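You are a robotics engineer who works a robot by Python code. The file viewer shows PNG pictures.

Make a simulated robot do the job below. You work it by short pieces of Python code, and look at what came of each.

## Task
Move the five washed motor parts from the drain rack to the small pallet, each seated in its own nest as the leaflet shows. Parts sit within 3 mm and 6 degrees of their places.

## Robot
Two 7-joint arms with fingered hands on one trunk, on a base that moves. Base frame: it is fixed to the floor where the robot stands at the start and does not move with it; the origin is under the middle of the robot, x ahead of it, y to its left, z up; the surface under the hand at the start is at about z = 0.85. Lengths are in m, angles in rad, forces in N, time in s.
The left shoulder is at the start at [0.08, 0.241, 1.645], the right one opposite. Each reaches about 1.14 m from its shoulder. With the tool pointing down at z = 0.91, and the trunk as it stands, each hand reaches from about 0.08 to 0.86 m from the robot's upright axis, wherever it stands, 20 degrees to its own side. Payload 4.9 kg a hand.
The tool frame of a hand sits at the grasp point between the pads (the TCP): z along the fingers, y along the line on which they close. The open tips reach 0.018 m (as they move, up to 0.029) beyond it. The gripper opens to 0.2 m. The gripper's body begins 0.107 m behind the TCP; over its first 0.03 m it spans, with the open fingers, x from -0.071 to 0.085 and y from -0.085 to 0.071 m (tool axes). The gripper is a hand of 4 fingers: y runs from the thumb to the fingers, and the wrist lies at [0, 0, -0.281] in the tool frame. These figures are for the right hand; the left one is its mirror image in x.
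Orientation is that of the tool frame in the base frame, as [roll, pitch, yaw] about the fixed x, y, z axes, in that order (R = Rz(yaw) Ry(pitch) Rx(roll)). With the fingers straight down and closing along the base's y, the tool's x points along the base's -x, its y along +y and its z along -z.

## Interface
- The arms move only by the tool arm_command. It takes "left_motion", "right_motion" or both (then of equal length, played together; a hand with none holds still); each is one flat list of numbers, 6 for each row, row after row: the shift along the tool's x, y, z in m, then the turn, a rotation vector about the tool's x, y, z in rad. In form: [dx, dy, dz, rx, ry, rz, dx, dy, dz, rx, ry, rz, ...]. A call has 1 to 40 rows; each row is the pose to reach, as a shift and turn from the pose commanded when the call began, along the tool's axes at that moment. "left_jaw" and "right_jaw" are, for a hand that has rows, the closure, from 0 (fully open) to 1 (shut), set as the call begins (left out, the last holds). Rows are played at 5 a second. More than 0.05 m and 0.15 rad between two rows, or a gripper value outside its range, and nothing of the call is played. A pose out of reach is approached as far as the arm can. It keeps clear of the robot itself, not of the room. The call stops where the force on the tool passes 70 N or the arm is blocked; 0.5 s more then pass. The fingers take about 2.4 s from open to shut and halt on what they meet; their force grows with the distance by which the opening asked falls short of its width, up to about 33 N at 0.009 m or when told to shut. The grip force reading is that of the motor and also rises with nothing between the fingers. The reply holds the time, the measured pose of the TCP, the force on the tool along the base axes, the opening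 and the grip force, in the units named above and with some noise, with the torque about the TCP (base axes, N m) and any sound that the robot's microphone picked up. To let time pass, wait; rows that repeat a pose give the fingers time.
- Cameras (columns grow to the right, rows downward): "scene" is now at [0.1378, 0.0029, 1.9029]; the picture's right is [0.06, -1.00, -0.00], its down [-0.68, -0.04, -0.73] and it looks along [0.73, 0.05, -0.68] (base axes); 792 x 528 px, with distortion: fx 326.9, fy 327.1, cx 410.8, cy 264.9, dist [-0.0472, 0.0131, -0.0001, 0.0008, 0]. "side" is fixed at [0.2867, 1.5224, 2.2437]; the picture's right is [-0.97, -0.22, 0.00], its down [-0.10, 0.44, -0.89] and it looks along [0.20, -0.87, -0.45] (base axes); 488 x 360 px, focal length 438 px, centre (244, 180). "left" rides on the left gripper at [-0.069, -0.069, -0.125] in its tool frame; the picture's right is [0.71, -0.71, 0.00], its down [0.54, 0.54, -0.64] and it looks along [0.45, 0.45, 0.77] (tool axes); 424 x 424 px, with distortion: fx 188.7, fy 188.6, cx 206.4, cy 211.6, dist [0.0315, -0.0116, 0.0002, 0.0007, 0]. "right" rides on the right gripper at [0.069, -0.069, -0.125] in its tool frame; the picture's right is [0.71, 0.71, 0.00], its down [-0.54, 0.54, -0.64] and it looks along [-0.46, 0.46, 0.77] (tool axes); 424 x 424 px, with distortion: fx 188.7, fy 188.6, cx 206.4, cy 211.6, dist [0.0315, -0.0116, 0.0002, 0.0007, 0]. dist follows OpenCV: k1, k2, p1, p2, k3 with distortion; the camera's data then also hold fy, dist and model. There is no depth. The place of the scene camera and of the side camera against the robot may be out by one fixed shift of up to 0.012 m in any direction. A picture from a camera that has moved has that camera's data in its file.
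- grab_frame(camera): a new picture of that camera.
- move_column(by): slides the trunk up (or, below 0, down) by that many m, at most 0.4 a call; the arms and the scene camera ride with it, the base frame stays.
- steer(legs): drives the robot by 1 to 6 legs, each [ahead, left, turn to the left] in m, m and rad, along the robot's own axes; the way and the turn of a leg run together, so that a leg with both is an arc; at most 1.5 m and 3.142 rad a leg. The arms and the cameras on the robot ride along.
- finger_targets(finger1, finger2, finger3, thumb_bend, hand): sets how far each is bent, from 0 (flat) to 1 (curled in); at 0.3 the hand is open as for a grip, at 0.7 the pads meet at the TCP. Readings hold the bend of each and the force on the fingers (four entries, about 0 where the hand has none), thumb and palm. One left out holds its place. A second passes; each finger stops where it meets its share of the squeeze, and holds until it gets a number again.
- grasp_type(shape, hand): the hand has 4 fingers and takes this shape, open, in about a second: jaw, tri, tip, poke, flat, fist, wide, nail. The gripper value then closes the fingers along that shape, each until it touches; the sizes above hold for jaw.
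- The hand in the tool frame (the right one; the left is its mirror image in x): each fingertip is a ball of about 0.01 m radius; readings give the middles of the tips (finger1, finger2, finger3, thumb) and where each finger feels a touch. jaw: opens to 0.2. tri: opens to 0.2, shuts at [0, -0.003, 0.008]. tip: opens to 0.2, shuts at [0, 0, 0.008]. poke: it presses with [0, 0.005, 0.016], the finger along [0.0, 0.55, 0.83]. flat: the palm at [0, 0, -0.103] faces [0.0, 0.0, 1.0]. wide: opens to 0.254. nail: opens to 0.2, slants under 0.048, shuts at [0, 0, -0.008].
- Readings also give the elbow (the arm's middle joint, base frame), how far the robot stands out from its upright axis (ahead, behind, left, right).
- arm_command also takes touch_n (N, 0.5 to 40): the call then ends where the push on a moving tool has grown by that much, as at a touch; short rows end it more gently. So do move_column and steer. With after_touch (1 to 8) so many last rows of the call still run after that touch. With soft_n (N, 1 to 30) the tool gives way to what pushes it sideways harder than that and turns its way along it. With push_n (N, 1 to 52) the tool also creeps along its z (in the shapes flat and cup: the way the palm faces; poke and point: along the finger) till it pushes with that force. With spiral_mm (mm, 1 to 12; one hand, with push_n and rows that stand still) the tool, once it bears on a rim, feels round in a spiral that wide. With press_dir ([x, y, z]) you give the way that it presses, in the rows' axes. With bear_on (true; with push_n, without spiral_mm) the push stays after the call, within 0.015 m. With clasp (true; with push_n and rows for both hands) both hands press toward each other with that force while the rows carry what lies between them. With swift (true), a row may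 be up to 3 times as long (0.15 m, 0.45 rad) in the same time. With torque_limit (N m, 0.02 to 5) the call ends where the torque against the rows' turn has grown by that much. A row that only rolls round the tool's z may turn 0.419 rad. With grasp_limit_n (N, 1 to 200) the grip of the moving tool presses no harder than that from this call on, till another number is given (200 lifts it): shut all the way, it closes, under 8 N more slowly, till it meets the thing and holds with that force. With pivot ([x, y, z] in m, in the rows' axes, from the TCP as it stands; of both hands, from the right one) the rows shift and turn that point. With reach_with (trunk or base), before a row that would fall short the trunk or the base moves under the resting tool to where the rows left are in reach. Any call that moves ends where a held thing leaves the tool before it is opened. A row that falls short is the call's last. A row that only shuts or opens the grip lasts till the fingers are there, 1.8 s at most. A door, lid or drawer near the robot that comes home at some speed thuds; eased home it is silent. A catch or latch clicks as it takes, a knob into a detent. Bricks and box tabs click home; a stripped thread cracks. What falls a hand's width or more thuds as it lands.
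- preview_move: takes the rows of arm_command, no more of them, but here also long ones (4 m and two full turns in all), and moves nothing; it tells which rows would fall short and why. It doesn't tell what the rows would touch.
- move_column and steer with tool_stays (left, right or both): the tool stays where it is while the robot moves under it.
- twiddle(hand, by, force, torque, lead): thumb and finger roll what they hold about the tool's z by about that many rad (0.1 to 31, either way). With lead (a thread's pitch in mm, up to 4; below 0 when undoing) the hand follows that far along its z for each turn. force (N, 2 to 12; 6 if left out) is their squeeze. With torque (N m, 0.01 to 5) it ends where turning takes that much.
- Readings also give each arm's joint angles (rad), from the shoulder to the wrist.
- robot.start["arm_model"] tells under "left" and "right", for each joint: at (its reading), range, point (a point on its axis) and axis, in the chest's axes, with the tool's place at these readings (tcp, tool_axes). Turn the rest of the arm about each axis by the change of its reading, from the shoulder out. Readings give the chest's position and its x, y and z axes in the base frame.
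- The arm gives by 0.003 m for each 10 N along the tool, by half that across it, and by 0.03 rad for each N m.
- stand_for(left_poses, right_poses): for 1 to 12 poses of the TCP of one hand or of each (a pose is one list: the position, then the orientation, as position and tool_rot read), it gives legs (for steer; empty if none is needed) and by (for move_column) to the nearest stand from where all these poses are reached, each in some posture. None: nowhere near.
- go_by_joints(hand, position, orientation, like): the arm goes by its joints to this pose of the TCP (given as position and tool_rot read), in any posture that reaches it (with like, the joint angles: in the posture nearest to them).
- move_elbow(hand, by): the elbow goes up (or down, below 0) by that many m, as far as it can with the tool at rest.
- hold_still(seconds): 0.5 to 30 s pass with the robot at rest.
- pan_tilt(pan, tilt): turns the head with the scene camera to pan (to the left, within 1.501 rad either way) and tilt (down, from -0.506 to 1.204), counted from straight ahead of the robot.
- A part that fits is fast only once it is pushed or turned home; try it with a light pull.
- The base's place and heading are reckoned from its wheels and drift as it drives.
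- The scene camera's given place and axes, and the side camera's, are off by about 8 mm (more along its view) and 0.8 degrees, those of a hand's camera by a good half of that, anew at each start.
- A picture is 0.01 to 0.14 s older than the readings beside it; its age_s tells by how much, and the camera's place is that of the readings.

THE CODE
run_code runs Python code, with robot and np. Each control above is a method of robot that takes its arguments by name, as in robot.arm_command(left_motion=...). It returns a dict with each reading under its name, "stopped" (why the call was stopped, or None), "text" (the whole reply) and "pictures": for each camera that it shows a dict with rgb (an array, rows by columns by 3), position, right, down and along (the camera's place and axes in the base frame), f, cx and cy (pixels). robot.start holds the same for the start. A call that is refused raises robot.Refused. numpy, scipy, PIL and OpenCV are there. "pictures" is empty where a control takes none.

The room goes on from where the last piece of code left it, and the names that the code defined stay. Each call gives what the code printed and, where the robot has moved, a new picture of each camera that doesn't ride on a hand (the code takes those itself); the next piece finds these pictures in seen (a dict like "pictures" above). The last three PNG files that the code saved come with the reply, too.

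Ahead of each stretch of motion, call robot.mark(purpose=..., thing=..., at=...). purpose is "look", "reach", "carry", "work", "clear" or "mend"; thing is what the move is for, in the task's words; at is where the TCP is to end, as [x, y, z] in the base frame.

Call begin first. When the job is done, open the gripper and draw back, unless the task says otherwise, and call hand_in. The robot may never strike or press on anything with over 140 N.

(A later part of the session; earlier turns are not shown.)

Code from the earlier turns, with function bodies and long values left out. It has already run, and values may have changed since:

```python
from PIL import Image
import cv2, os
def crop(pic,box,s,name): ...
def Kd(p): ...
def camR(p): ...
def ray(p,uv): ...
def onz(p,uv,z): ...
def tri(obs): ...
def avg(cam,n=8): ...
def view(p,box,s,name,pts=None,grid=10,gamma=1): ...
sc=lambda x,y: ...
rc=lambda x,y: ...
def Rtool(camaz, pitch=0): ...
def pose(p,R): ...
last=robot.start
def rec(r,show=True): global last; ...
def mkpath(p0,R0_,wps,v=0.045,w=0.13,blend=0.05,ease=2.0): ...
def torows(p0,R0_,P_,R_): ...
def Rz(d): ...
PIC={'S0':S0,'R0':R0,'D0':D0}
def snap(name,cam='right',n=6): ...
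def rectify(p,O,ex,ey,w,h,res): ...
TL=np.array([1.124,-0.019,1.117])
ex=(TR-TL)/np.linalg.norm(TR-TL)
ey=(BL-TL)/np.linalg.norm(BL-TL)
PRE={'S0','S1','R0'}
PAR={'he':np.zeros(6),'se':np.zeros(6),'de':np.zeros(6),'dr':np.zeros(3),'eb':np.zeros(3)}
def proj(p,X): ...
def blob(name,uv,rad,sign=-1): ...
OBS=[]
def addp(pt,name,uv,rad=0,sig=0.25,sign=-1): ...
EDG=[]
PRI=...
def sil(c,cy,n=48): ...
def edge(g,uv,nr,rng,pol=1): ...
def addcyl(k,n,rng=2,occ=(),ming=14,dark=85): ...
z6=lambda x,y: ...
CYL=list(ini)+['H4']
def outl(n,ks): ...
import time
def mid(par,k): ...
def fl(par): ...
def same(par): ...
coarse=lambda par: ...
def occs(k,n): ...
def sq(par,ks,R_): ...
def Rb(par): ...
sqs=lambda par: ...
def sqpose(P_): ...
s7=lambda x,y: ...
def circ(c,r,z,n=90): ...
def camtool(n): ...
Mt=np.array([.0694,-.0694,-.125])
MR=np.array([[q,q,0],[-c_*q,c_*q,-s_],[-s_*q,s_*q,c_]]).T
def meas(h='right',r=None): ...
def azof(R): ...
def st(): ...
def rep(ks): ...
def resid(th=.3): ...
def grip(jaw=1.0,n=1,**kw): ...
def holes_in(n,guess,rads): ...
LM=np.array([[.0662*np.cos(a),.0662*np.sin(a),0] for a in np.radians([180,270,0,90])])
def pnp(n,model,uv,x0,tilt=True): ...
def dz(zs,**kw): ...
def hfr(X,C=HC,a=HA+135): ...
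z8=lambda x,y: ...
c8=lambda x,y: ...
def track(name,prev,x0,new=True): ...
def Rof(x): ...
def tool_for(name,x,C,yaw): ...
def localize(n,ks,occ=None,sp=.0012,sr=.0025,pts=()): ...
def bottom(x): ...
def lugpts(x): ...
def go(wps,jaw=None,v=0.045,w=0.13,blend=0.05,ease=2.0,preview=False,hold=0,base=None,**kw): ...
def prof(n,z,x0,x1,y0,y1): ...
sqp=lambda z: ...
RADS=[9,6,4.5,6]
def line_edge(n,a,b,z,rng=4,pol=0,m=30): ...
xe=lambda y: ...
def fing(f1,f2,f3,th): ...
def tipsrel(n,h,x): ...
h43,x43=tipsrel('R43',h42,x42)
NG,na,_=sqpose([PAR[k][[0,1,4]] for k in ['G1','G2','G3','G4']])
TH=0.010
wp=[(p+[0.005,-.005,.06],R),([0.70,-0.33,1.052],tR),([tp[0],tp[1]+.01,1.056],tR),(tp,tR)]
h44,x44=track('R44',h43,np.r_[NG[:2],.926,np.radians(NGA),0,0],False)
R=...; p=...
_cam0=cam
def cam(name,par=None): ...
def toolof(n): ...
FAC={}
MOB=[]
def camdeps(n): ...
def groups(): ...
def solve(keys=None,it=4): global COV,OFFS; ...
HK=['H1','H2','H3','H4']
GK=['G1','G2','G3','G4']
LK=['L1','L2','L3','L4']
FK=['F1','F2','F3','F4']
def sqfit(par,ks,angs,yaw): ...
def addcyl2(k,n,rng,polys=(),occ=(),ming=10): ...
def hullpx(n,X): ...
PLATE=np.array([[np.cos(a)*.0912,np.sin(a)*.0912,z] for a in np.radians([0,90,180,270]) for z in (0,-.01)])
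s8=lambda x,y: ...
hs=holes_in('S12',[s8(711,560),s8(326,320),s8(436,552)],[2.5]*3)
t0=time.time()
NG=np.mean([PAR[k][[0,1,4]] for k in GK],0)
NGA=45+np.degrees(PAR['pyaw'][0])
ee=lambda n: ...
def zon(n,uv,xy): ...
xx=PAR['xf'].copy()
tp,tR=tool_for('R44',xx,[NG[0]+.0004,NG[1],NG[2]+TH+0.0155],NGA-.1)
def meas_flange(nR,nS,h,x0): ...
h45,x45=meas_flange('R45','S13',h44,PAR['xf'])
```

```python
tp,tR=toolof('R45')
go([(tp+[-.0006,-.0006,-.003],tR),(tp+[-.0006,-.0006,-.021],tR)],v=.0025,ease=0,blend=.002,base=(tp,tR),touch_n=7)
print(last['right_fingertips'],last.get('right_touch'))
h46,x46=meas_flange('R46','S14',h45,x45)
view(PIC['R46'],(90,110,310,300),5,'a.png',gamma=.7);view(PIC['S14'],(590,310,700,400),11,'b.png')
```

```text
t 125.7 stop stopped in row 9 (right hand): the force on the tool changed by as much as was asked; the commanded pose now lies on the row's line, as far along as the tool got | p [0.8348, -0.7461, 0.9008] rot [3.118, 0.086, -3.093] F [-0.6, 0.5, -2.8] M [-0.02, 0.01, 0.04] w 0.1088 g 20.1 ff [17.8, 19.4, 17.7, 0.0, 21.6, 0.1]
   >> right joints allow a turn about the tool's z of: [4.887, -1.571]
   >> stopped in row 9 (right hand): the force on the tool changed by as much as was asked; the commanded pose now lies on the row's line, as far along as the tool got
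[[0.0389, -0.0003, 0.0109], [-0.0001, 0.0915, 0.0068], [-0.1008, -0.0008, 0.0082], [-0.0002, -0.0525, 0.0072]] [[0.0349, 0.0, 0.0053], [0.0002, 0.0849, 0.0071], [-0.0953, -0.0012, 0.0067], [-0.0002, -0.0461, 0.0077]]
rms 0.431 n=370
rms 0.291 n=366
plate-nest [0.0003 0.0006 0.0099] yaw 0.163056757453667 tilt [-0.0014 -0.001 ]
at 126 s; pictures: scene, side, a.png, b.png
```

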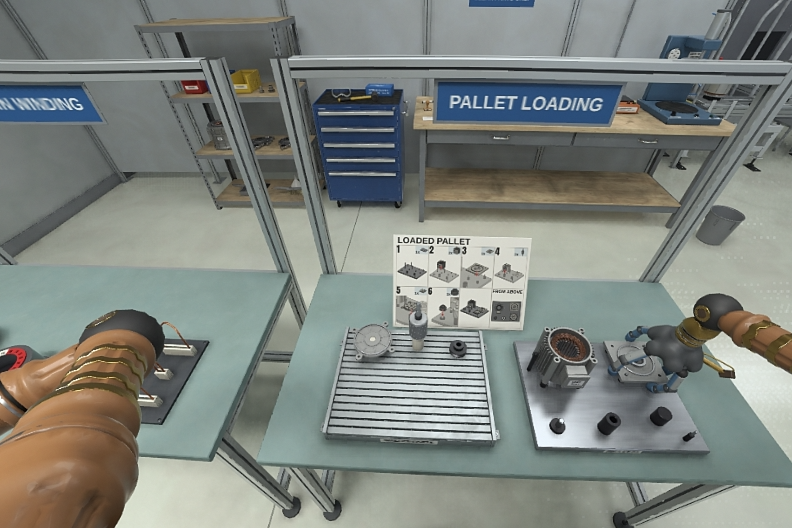

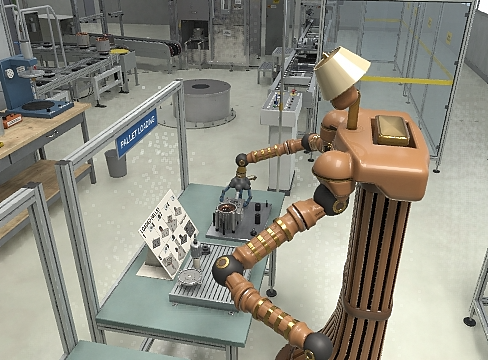

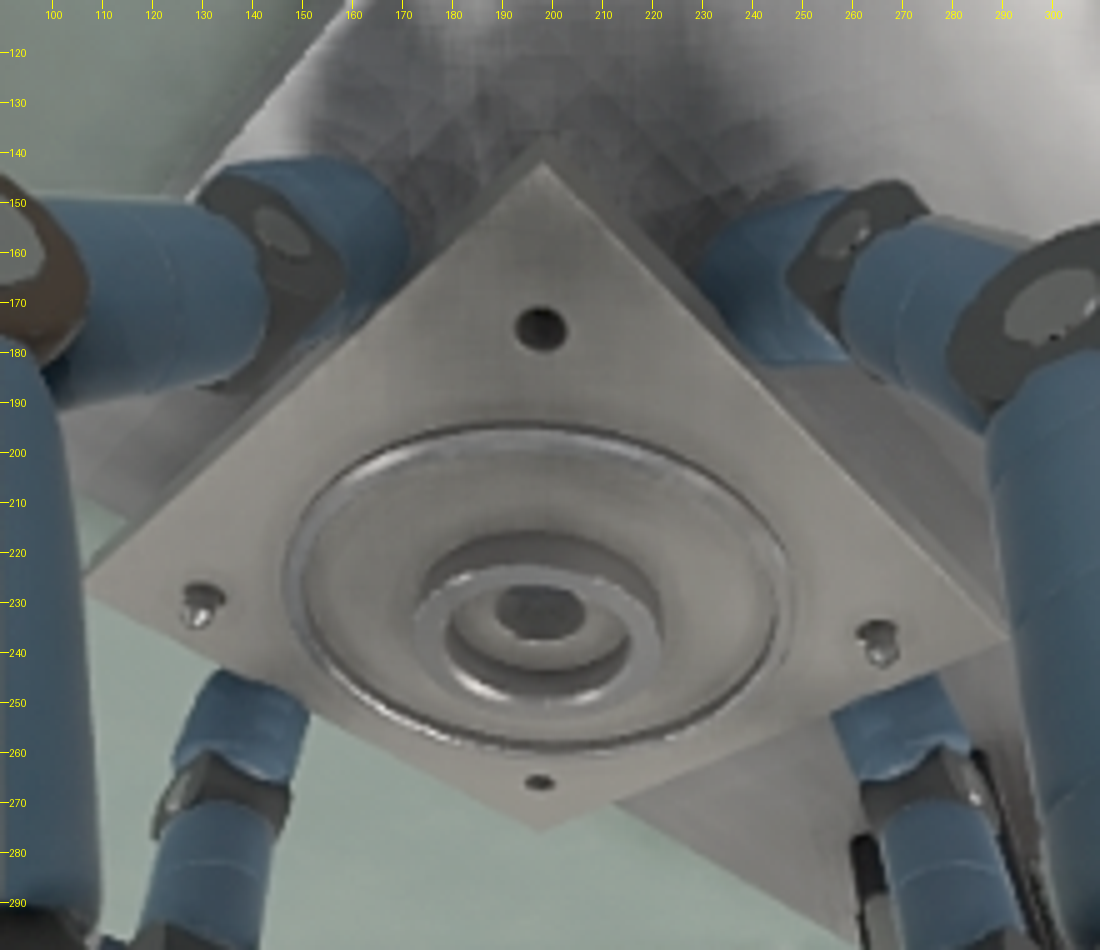

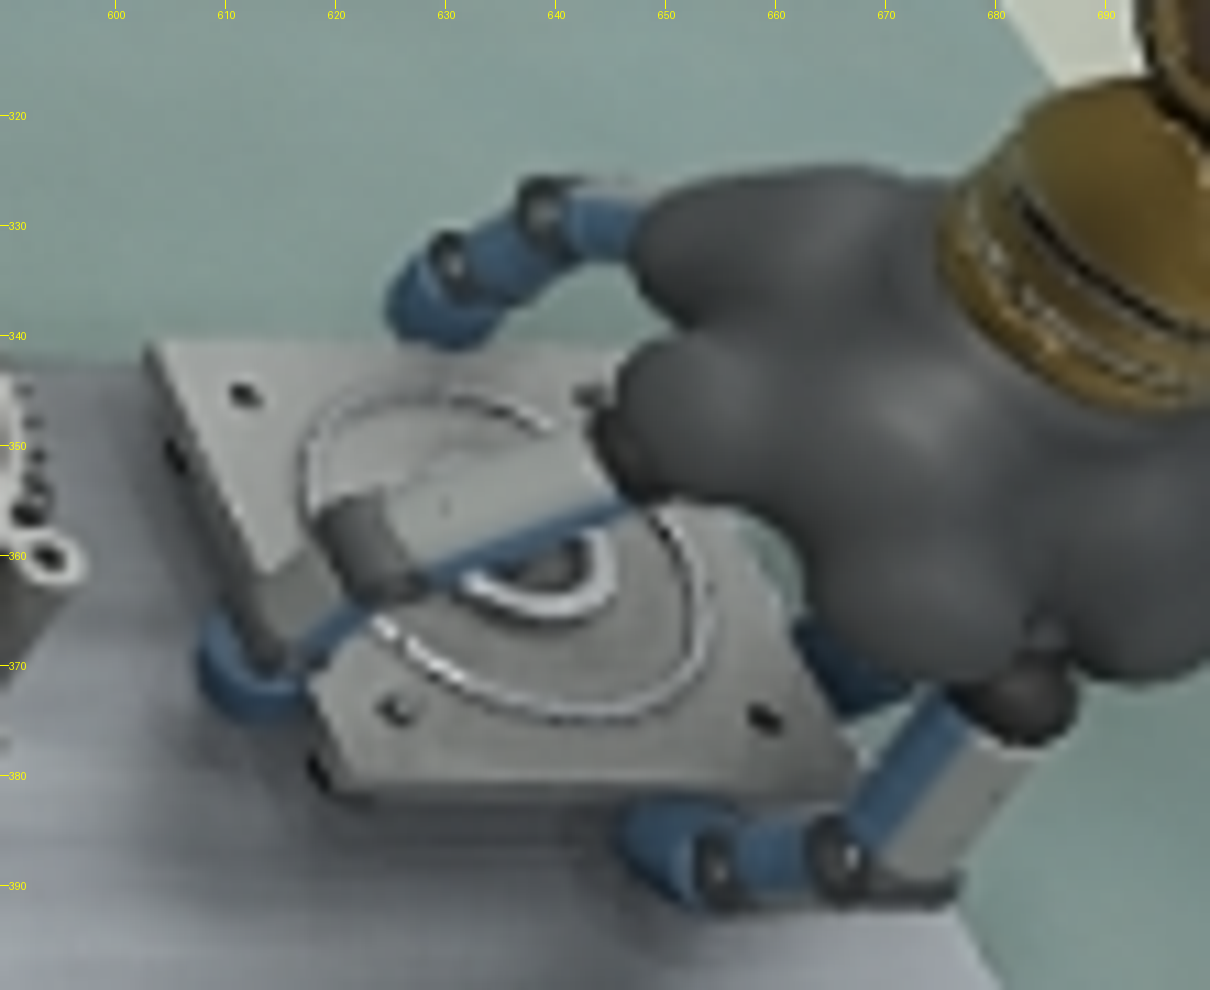

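```python
robot.mark(purpose='clear',thing='square flange',at=[0.835,-0.746,0.98])
fing(0.52,0.335,0.29,0.48)
snap('R47',n=3);view(PIC['R47'],(90,110,310,300),5,'b.png',gamma=.7)
assert max(last['right_finger forces'])<1
p,R=meas()
go([(p+[0,0,.03],None)],v=.015,ease=1,preview=False) if False else None
robot.mark(purpose='reach',thing='rotor',at=[0.888,-0.106,1.075])
wp=[(p+[0,0,.09],R),([0.84,-0.70,1.075],Rtool(222)),([0.885,-0.33,1.085],Rtool(182)),([0.887,-0.107,1.075],Rtool(180))]
go(wp,blend=.05,ease=3,preview=True)
```

```text
t 127.0 stop None | p [0.8344, -0.7462, 0.9005] rot [3.117, 0.086, -3.094] F [0.0, 0.7, 0.1] M [-0.02, -0.04, -0.01] w 0.0677 g 0.0 ff [0.1, 0.0, 0.1, 0.0, 0.0, 0.0]
[[0.053, 0.0005, 0.0096], [0.0005, 0.1005, 0.0082], [-0.1105, -0.0012, 0.0069], [-0.0002, -0.063, 0.0081]] None [0.52, 0.34, 0.29, 0.48]
21 every row is in reach
right fingertips at the last pose, as now bent (base frame): [[0.85, -0.068, 1.064], [0.959, -0.034, 1.065], [0.966, -0.185, 1.067], [0.843, -0.15, 1.066]]
at 127 s; pictures: scene, side, b.png
```

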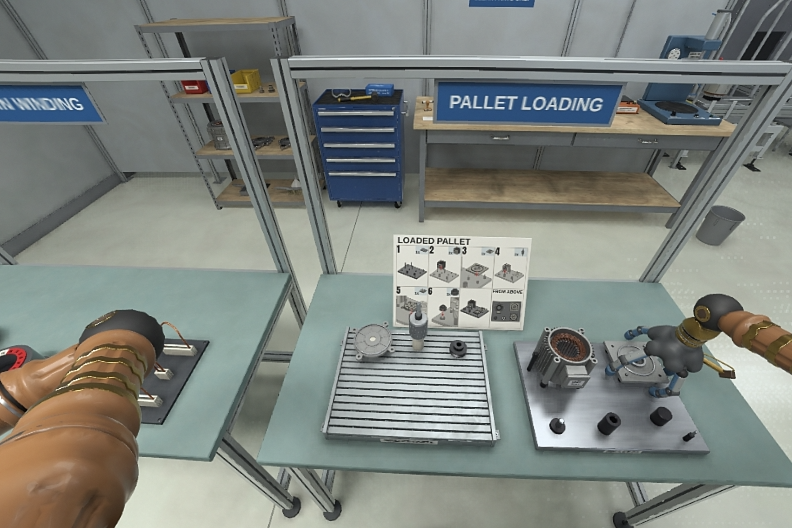

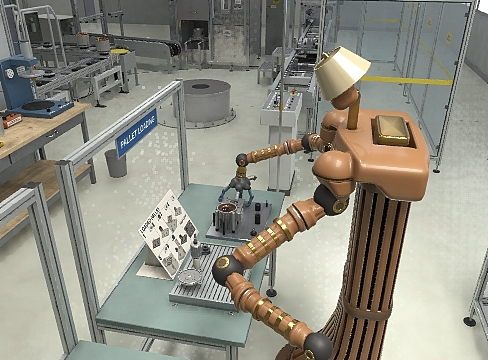

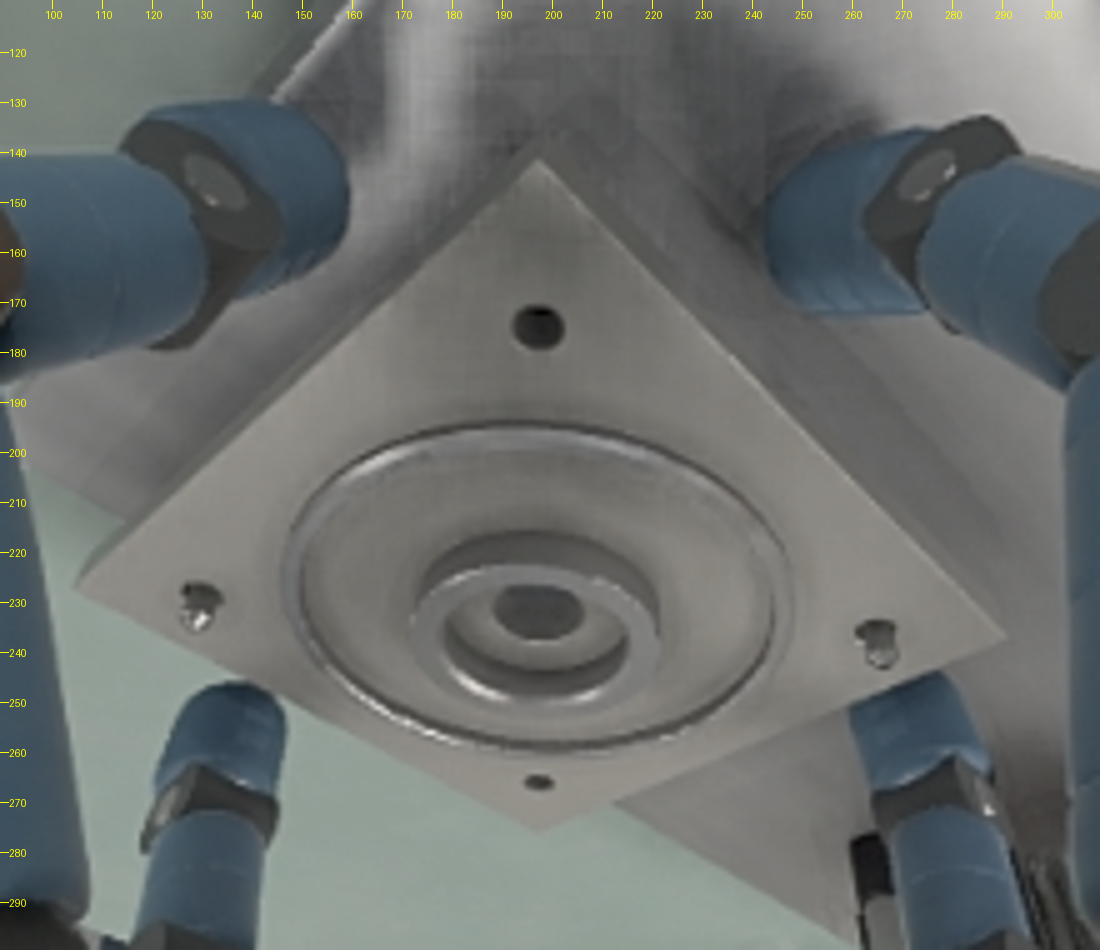

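```python
go(wp,blend=.05,ease=3,jaw=0.05,grasp_limit_n=200)
st();snap('R48');snap('S15','scene');print(last['right_fingertips'])
view(PIC['R48'],(0,0,424,330),3,'a.png',grid=20);view(PIC['R48'],(160,100,260,270),7,'b.png',gamma=.75)
Image.fromarray(rectify(cam('R48'),TL-.01*ex-.01*ey,ex,ey,.45,.33,.0003)).save('c.png')
```

```text
t 132.5 stop None | p [0.8884, -0.1063, 1.0736] rot [-3.136, 0.002, 2.352] F [0.0, -0.4, 0.7] M [0.0, 0.06, -0.01] w 0.1907 g 0.0 ff [0.0, 0.1, 0.0, 0.0, 0.0, 0.0]
   >> right joints allow a turn about the tool's z of: [2.618, -3.316]
tool [ 0.887  -0.1058  1.0742] camaz 179.87 zaxis [-0.0014 -0.0052 -1.    ]
[[0.1038, -0.0003, 0.0079], [0.0002, 0.1038, 0.0078], [-0.105, 0.0001, 0.007], [-0.0007, -0.1055, 0.0083]]
at 133 s; pictures: scene, side, a.png, b.png, c.png
```

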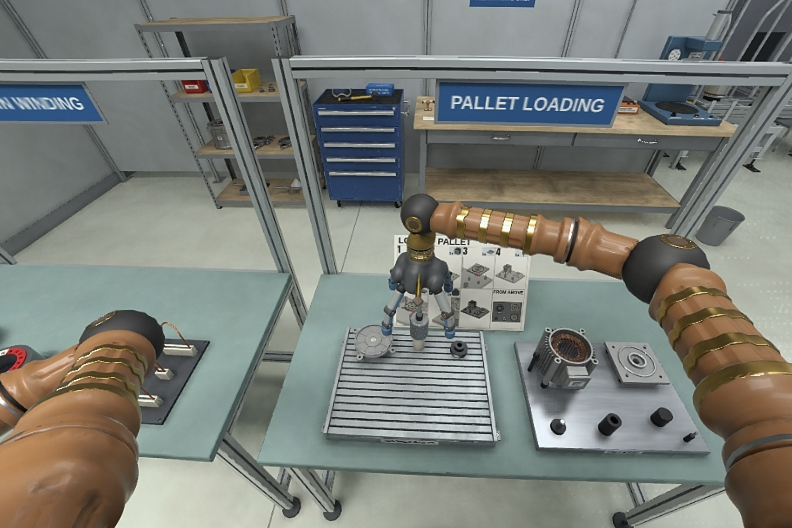

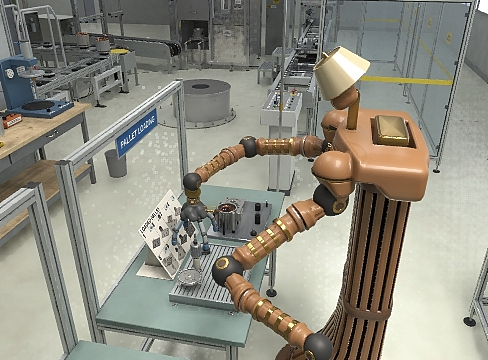

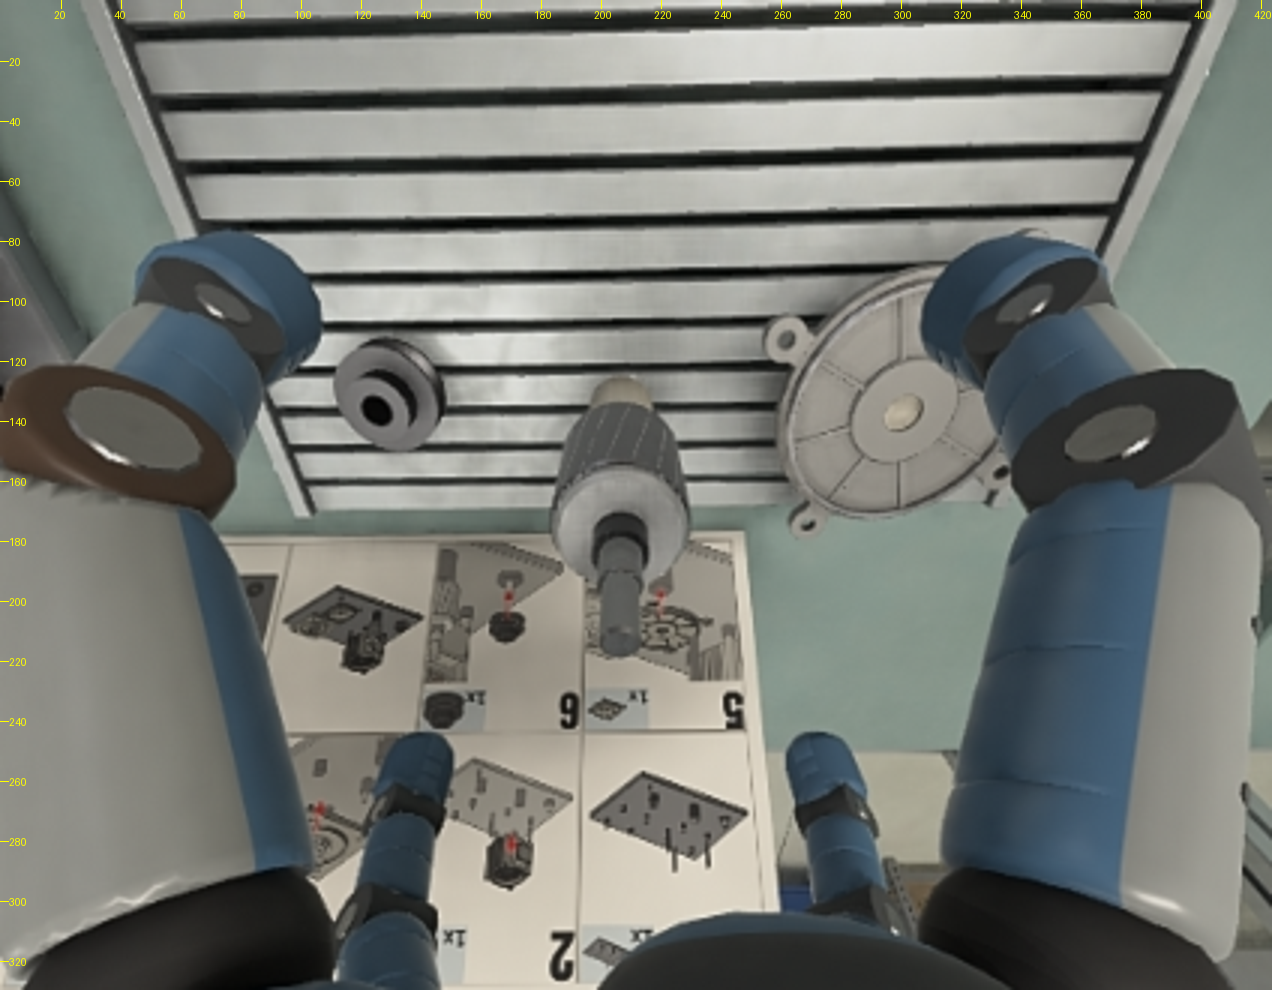

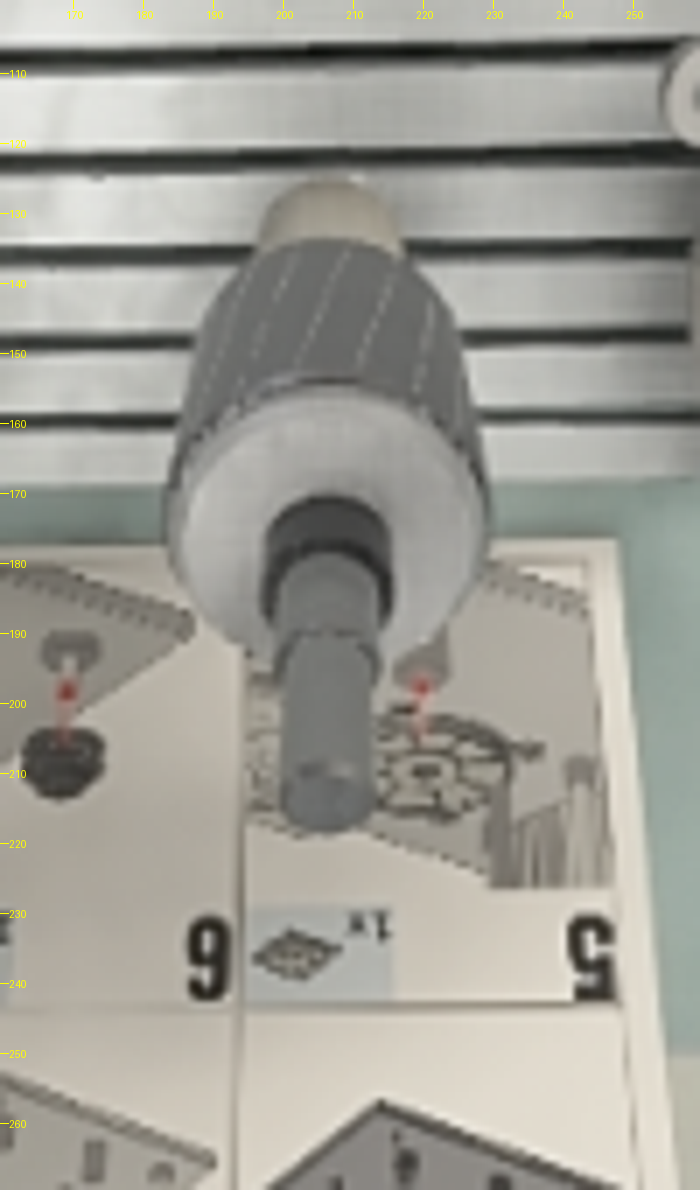

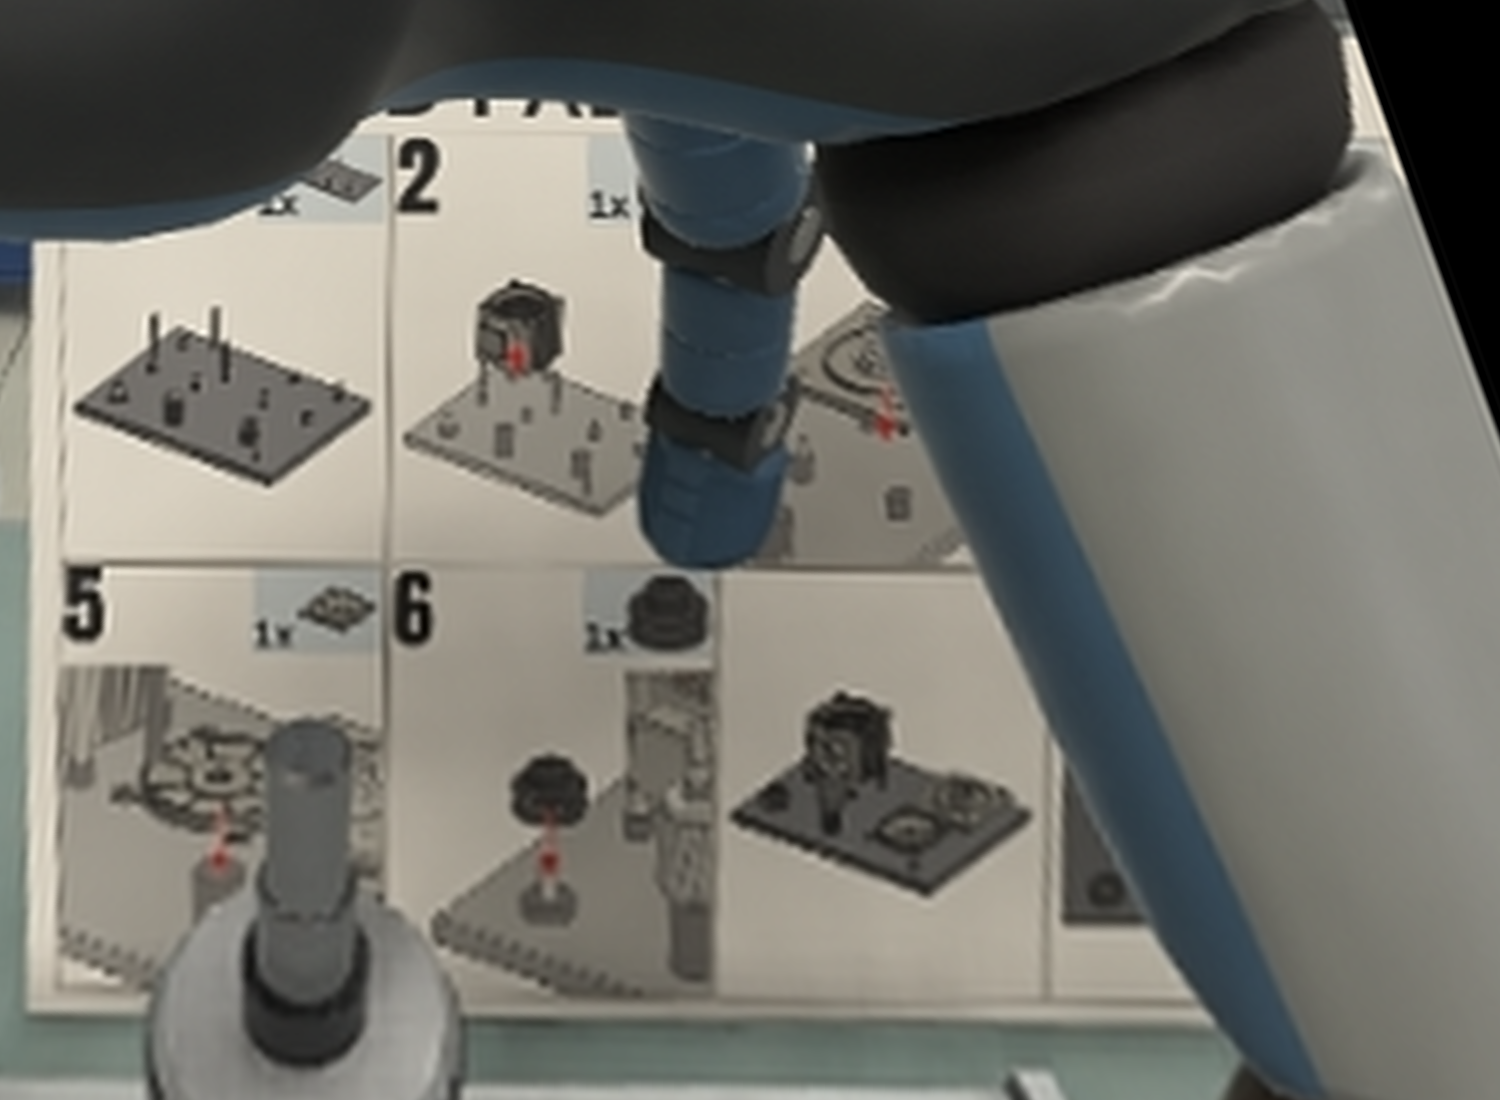

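```python
PAR['RC']=np.array([.887,-.106,.026,.958,1.015]);PAR['RS']=np.array([.887,-.106,.0055,1.05,1.084]);PAR['SL']=np.array([.887,-.106,.016,.89,.943])
FAC['rot']=(['RC','RS','SL'],lambda par:np.r_[(par['RC'][:2]-par['SL'][:2])/.0005,(par['RS'][:2]-par['RC'][:2])/.0005])
PRI['RS']=(PAR['RS'].copy(),np.array([.01,.01,.002,.002,.01]));PRI['SL']=(PAR['SL'].copy(),np.array([.01,.01,.002,.002,.01]))
def addgen(k,n,rng,sel,pol=0,ming=8):
    c=cam(n); S=sil(c,PAR[k]); x,y,r,z0,z1=PAR[k]
    uv=proj(c,np.c_[x+r*np.cos(S[:,0]),y+r*np.sin(S[:,0]),z0+(z1-z0)*S[:,1]]); nr=S[:,2:4]
    d,s,I=edge(c['_g'],uv,nr,rng,pol); ok=(s>ming)&sel(uv,S[:,1])
    EDG[:]=[e for e in EDG if not(e[0]==k and e[1]==n)]
    if ok.sum()>3: EDG.append((k,n,S[ok,0],S[ok,1],(uv+nr*d[:,None])[ok],nr[ok],0.6/np.sqrt(np.clip(S[ok,4],.05,1))))
def addcirc(k,n,t,rng,amin,amax,pol=0,ming=6,m=40):
    c=cam(n);x,y,r,z0,z1=PAR[k];a=np.radians(np.linspace(amin,amax,m));z=z0+(z1-z0)*t
    f=lambda r_,a_:proj(c,np.c_[x+r_*np.cos(a_),y+r_*np.sin(a_),np.full(m,z)])
    uv=f(r,a);tg=f(r,a+.01)-uv;L=np.linalg.norm(tg,axis=1);nr=np.c_[tg[:,1],-tg[:,0]]/L[:,None];nr*=np.sign(((f(r*1.01,a)-uv)*nr).sum(1))[:,None]
    d,s,I=edge(c['_g'],uv,nr,rng,pol);ok=s>ming
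    w=np.clip(L/.01*(a[1]-a[0]),.05,1)
    return (k,n,a[ok],np.full(ok.sum(),float(t)),(uv+nr*d[:,None])[ok],nr[ok],0.5/np.sqrt(w[ok]))
view(PIC['R48'],(160,100,260,230),8,'a.png',pts=outl('R48',['RC','RS','SL']),gamma=.75)
view(PIC['R4'],(155,205,215,320),9,'b.png',pts=outl('R4',['RC','RS','SL']),gamma=.75)
view(PIC['R29'],(150,235,220,320),11,'c.png',pts=outl('R29',['RC','SL']),gamma=.75)
```

```text
at 133 s; pictures: a.png, b.png, c.png
```

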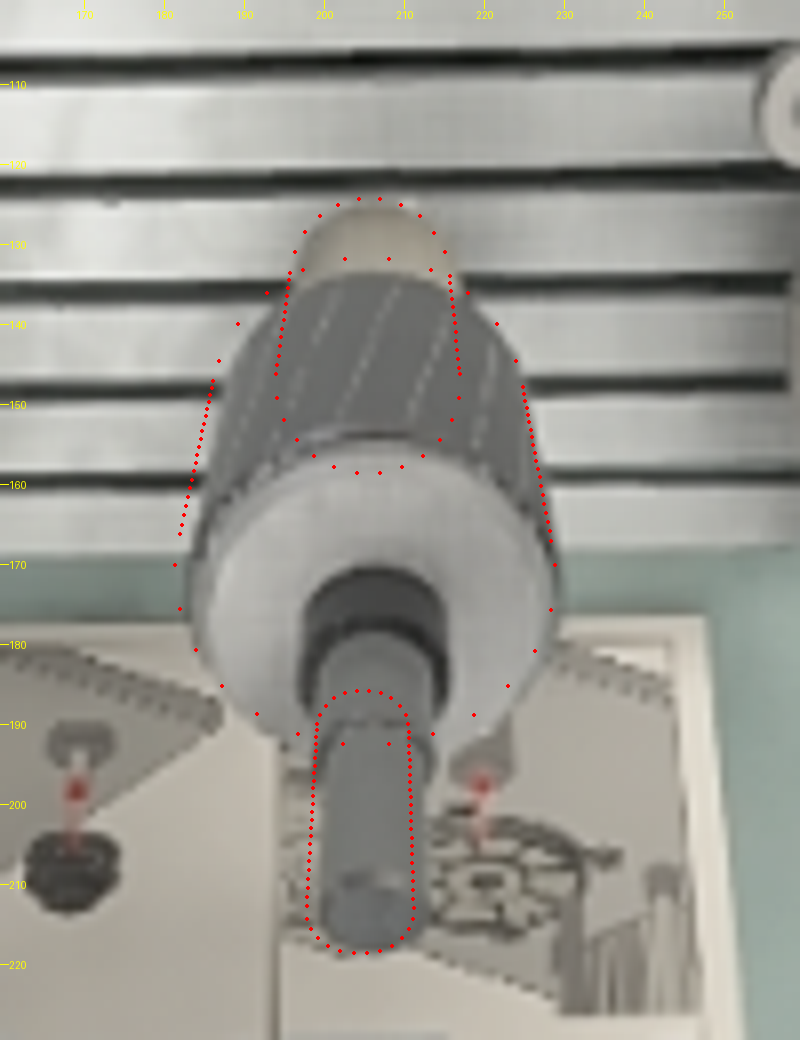

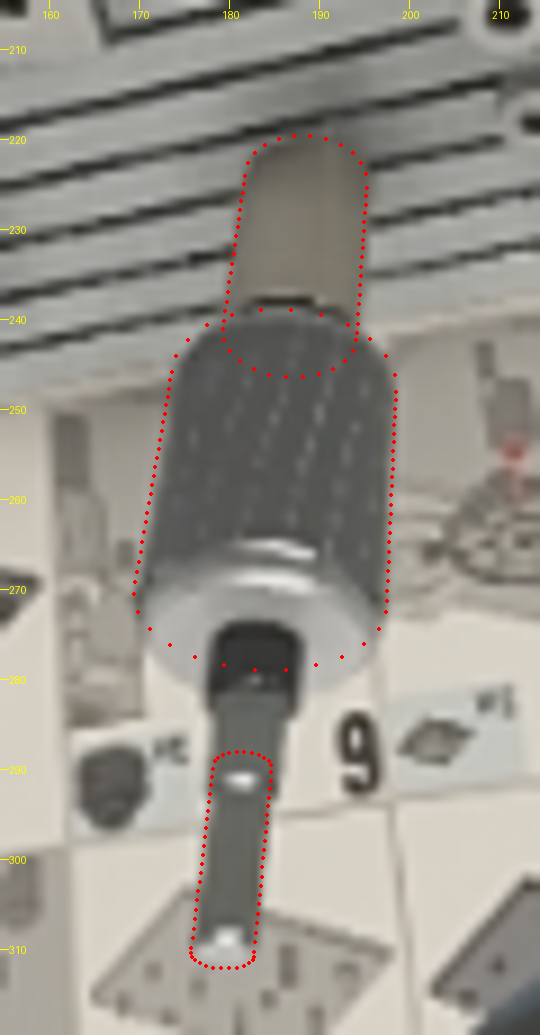

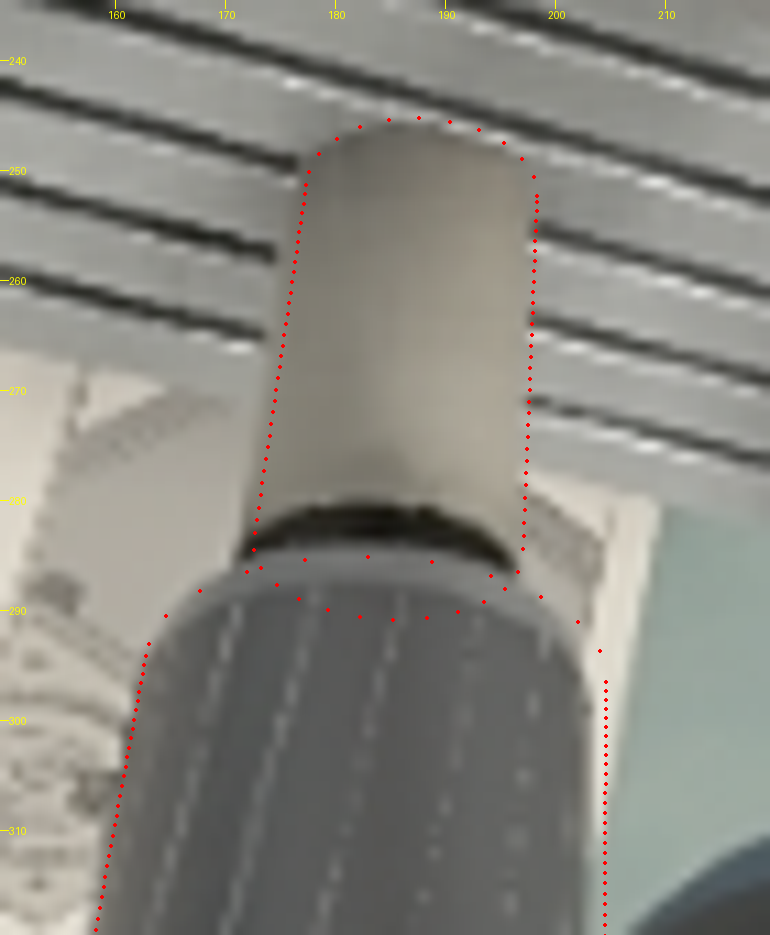

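```python
import inspect
st()
view(PIC['R48'],(0,0,424,424),2.5,'a.png',pts=outl('R48',['RC','RS','SL']),grid=20)
c=cam('S15');uv=proj(c,np.array([[0.887,-0.106,1.0]]))[0];print(uv)
view(PIC['S15'],(330,160,560,330),5,'b.png',pts=outl('S15',['RC','RS','SL']))
print(last['text'])
```

```text
tool [ 0.887  -0.1058  1.0742] camaz 179.87 zaxis [-0.0014 -0.0052 -1.    ]
[418.6097 323.5511]
t: 132.5
left_position: [0.2764, 0.6223, 0.9864]
left_tool_rot: [3.139, -0.006, -2.093]
left_wrist_force: [0.3, -0.7, -0.7]
left_moment: [0.01, 0.01, 0.0]
left_width: 0.1999
left_grip_force: 0.1
left_shape: jaw
left_bend: [0.3, 0.3, 0.3, 0.3]
left_finger forces: [0.1, 0.0, 0.0, 0.0, 0.1, 0.0]
left_fingertips: [[-0.1106, -0.0007, 0.0073], [-0.0002, 0.1105, 0.0087], [0.1096, -0.0004, 0.0084], [-0.0003, -0.1096, 0.0082]]
left_joint angles: [0.567, 1.157, 1.74, 1.969, -1.127, -1.585, 0.047]
left_elbow: [0.5998, 0.3642, 1.2841]
right_position: [0.8884, -0.1063, 1.0736]
right_tool_rot: [-3.136, 0.002, 2.352]
right_wrist_force: [0.0, -0.4, 0.7]
right_moment: [0.0, 0.06, -0.01]
right_width: 0.1907
right_grip_force: 0.0
right_shape: jaw
right_bend: [0.32, 0.32, 0.32, 0.32]
right_finger forces: [0.0, 0.1, 0.0, 0.0, 0.0, 0.0]
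right_fingertips: [[0.1038, -0.0003, 0.0079], [0.0002, 0.1038, 0.0078], [-0.105, 0.0001, 0.007], [-0.0007, -0.1055, 0.0083]]
right_joint angles: [0.353, 1.393, -1.623, 1.569, 1.389, -1.522, 0.447]
right_elbow: [0.7075, -0.4813, 1.3855]
right joints allow a turn about the tool's z of: [2.618, -3.316]
trunk travel left (down, up): [-0.484, 0.356]
robot x, y, heading: [0.1999, -0.1255, 0.002]
stands out: [0.781, 0.3, 0.861, 0.422]
chest position: [0.2048, -0.1258, 1.4683]
chest axes: [[1.0, 0.0015, -0.0041], [-0.0015, 1.0, -0.002], [0.0041, 0.002, 1.0]]
head pan, tilt: [0.061, 0.742]
at 133 s; pictures: a.png, b.png
```

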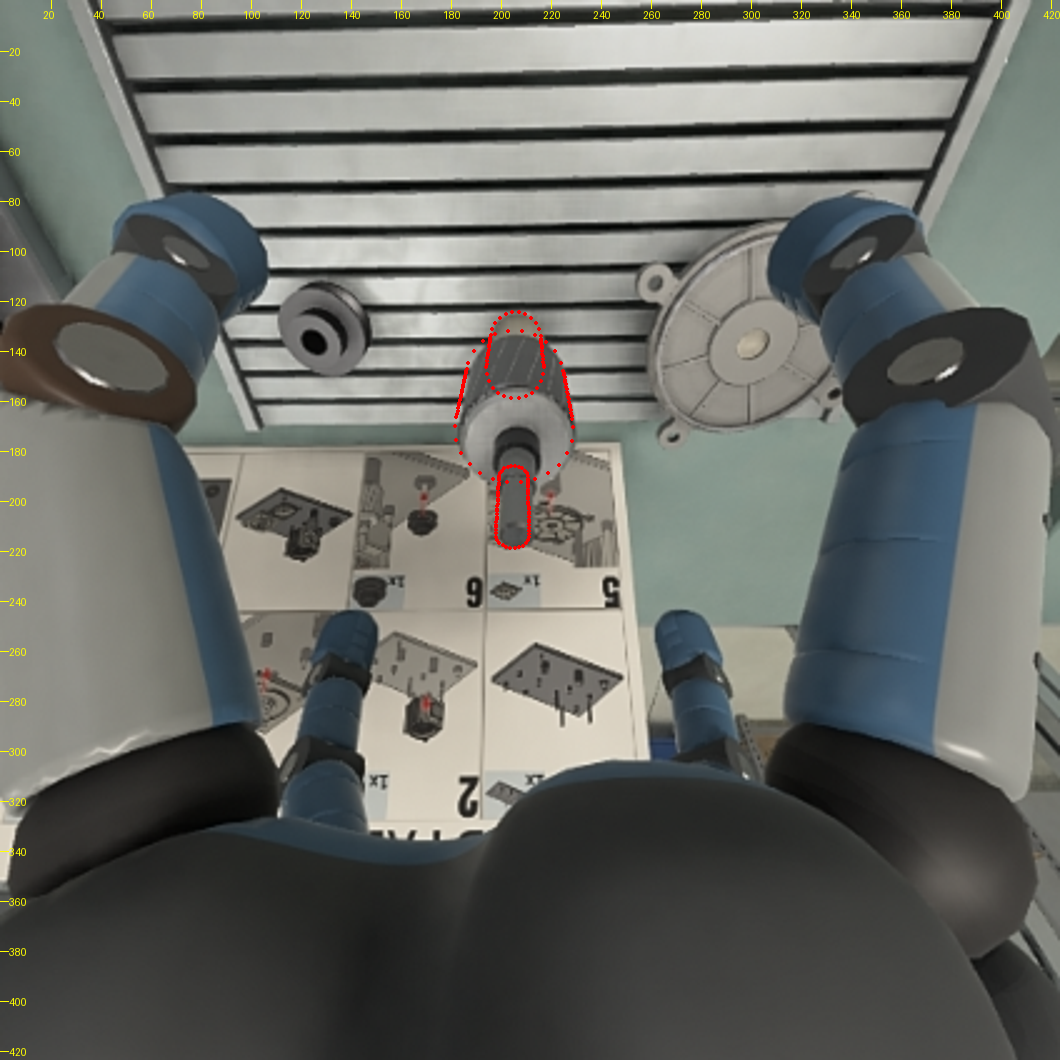

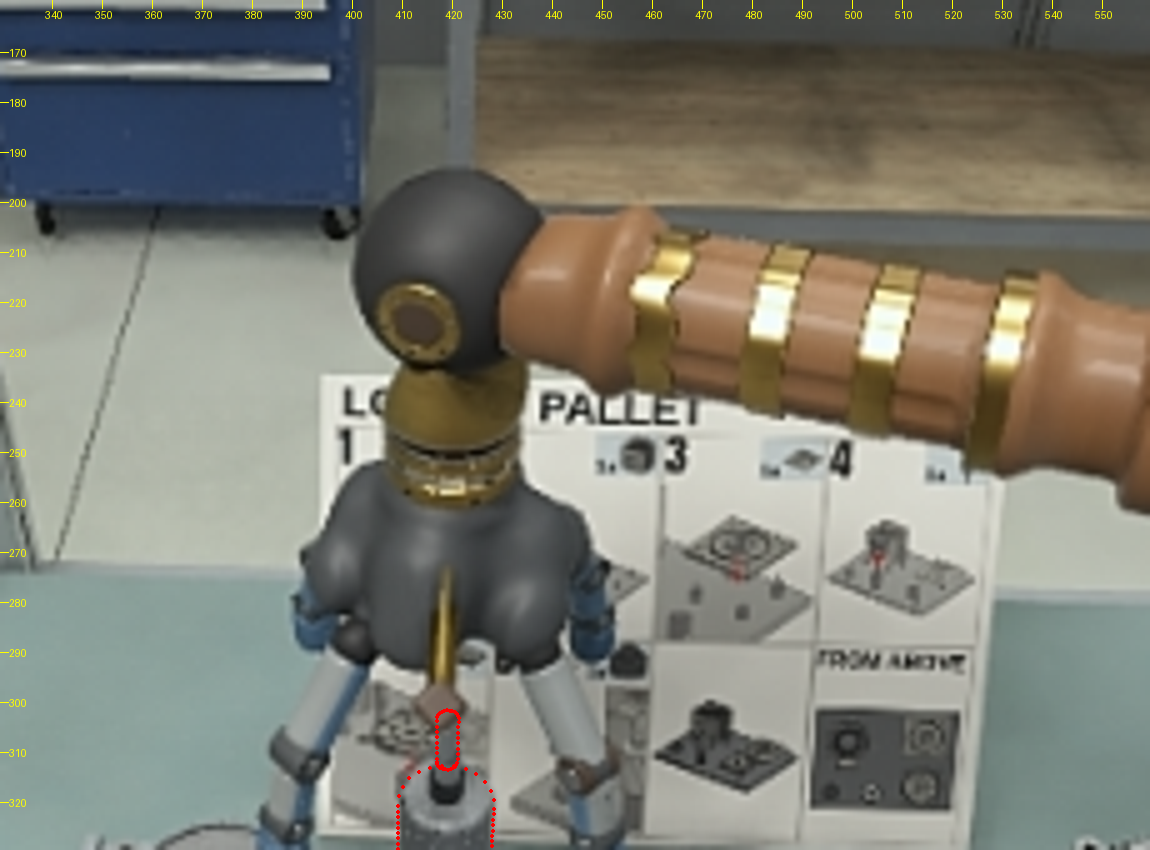

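```python
robot.mark(purpose='reach',thing='rotor',at=[0.887,-0.1053,1.003])
go([((0.887,-0.1053,1.003),Rtool(180))],jaw=0.6,v=0.018,ease=2,hold=1,touch_n=10)
st();snap('R49',n=4)
view(PIC['R49'],(100,60,320,300),4.5,'a.png',pts=outl('R49',['RC','RS']),grid=20)
print(last['right_fingertips'])
```

```text
t 135.8 stop None | p [0.8886, -0.1049, 1.0031] rot [-3.139, -0.006, 2.363] F [0.0, 0.0, 0.0] M [0.02, 0.0, 0.0] w 0.0786 g 0.0 ff [0.0, 0.1, 0.0, 0.0, 0.1, 0.0]
   >> right joints allow a turn about the tool's z of: [2.967, -3.316]
tool [ 0.8857 -0.1064  1.0025] camaz 180.29 zaxis [-0.0069 -0.     -1.    ]
[[0.0488, -0.0005, 0.0077], [-0.0003, 0.049, 0.008], [-0.0499, 0.0002, 0.0077], [0.0002, -0.0505, 0.0073]]
at 136 s; pictures: scene, side, a.png
```

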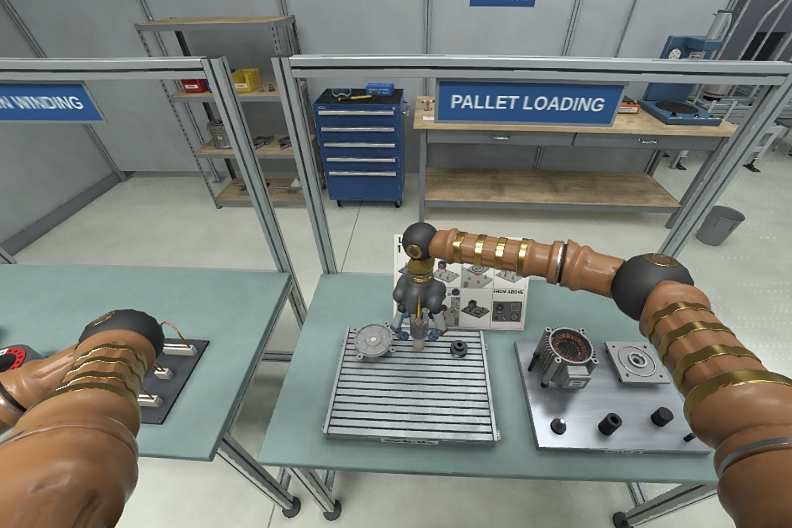

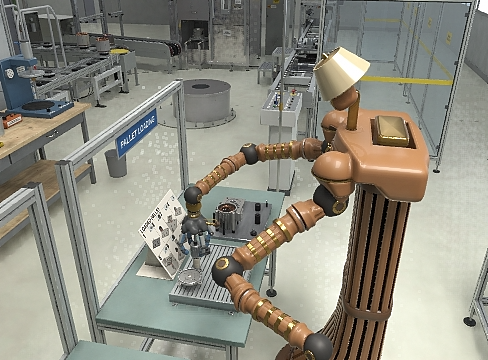

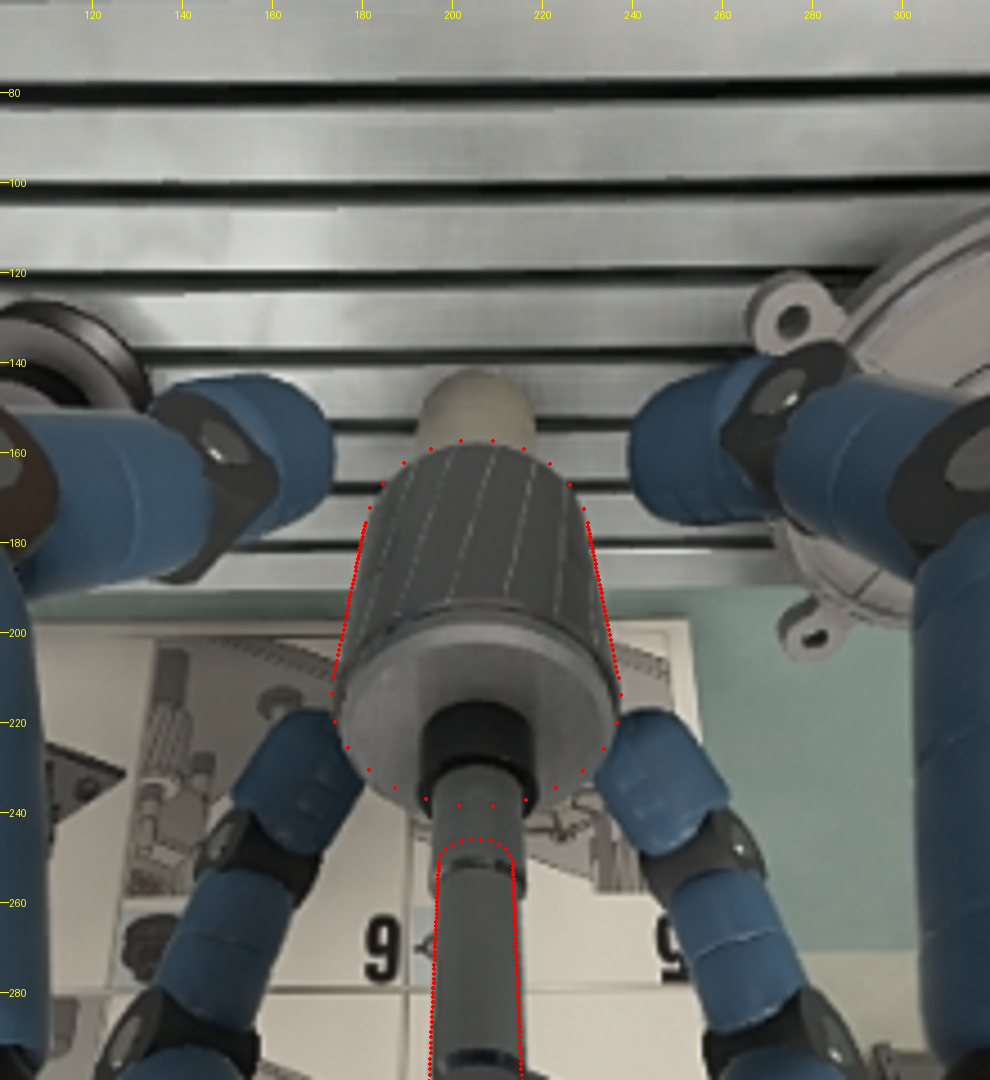

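```python
grip(1.0,n=2,grasp_limit_n=200)
print(last['right_fingertips'],last['right_bend'])
st();snap('R50',n=4)
view(PIC['R50'],(100,60,320,330),4,'a.png',pts=outl('R50',['RC','RS']),grid=20)
```

```text
t 138.3 stop None | p [0.8878, -0.1051, 1.0023] rot [-3.141, -0.006, 2.363] F [0.4, 0.2, -0.2] M [0.01, -0.02, 0.03] w 0.0457 g 32.9 ff [28.6, 29.8, 30.1, 0.0, 29.9, 0.0]
   >> right joints allow a turn about the tool's z of: [2.967, -3.316]
[[0.0294, -0.0004, 0.008], [0.0, 0.0336, 0.0067], [-0.0342, 0.0008, 0.0081], [-0.0004, -0.0298, 0.007]] [0.63, 0.61, 0.6, 0.61]
tool [ 0.8859 -0.1048  1.0031] camaz 180.33 zaxis [-0.0049  0.0038 -1.    ]
at 138 s; pictures: scene, side, a.png
```

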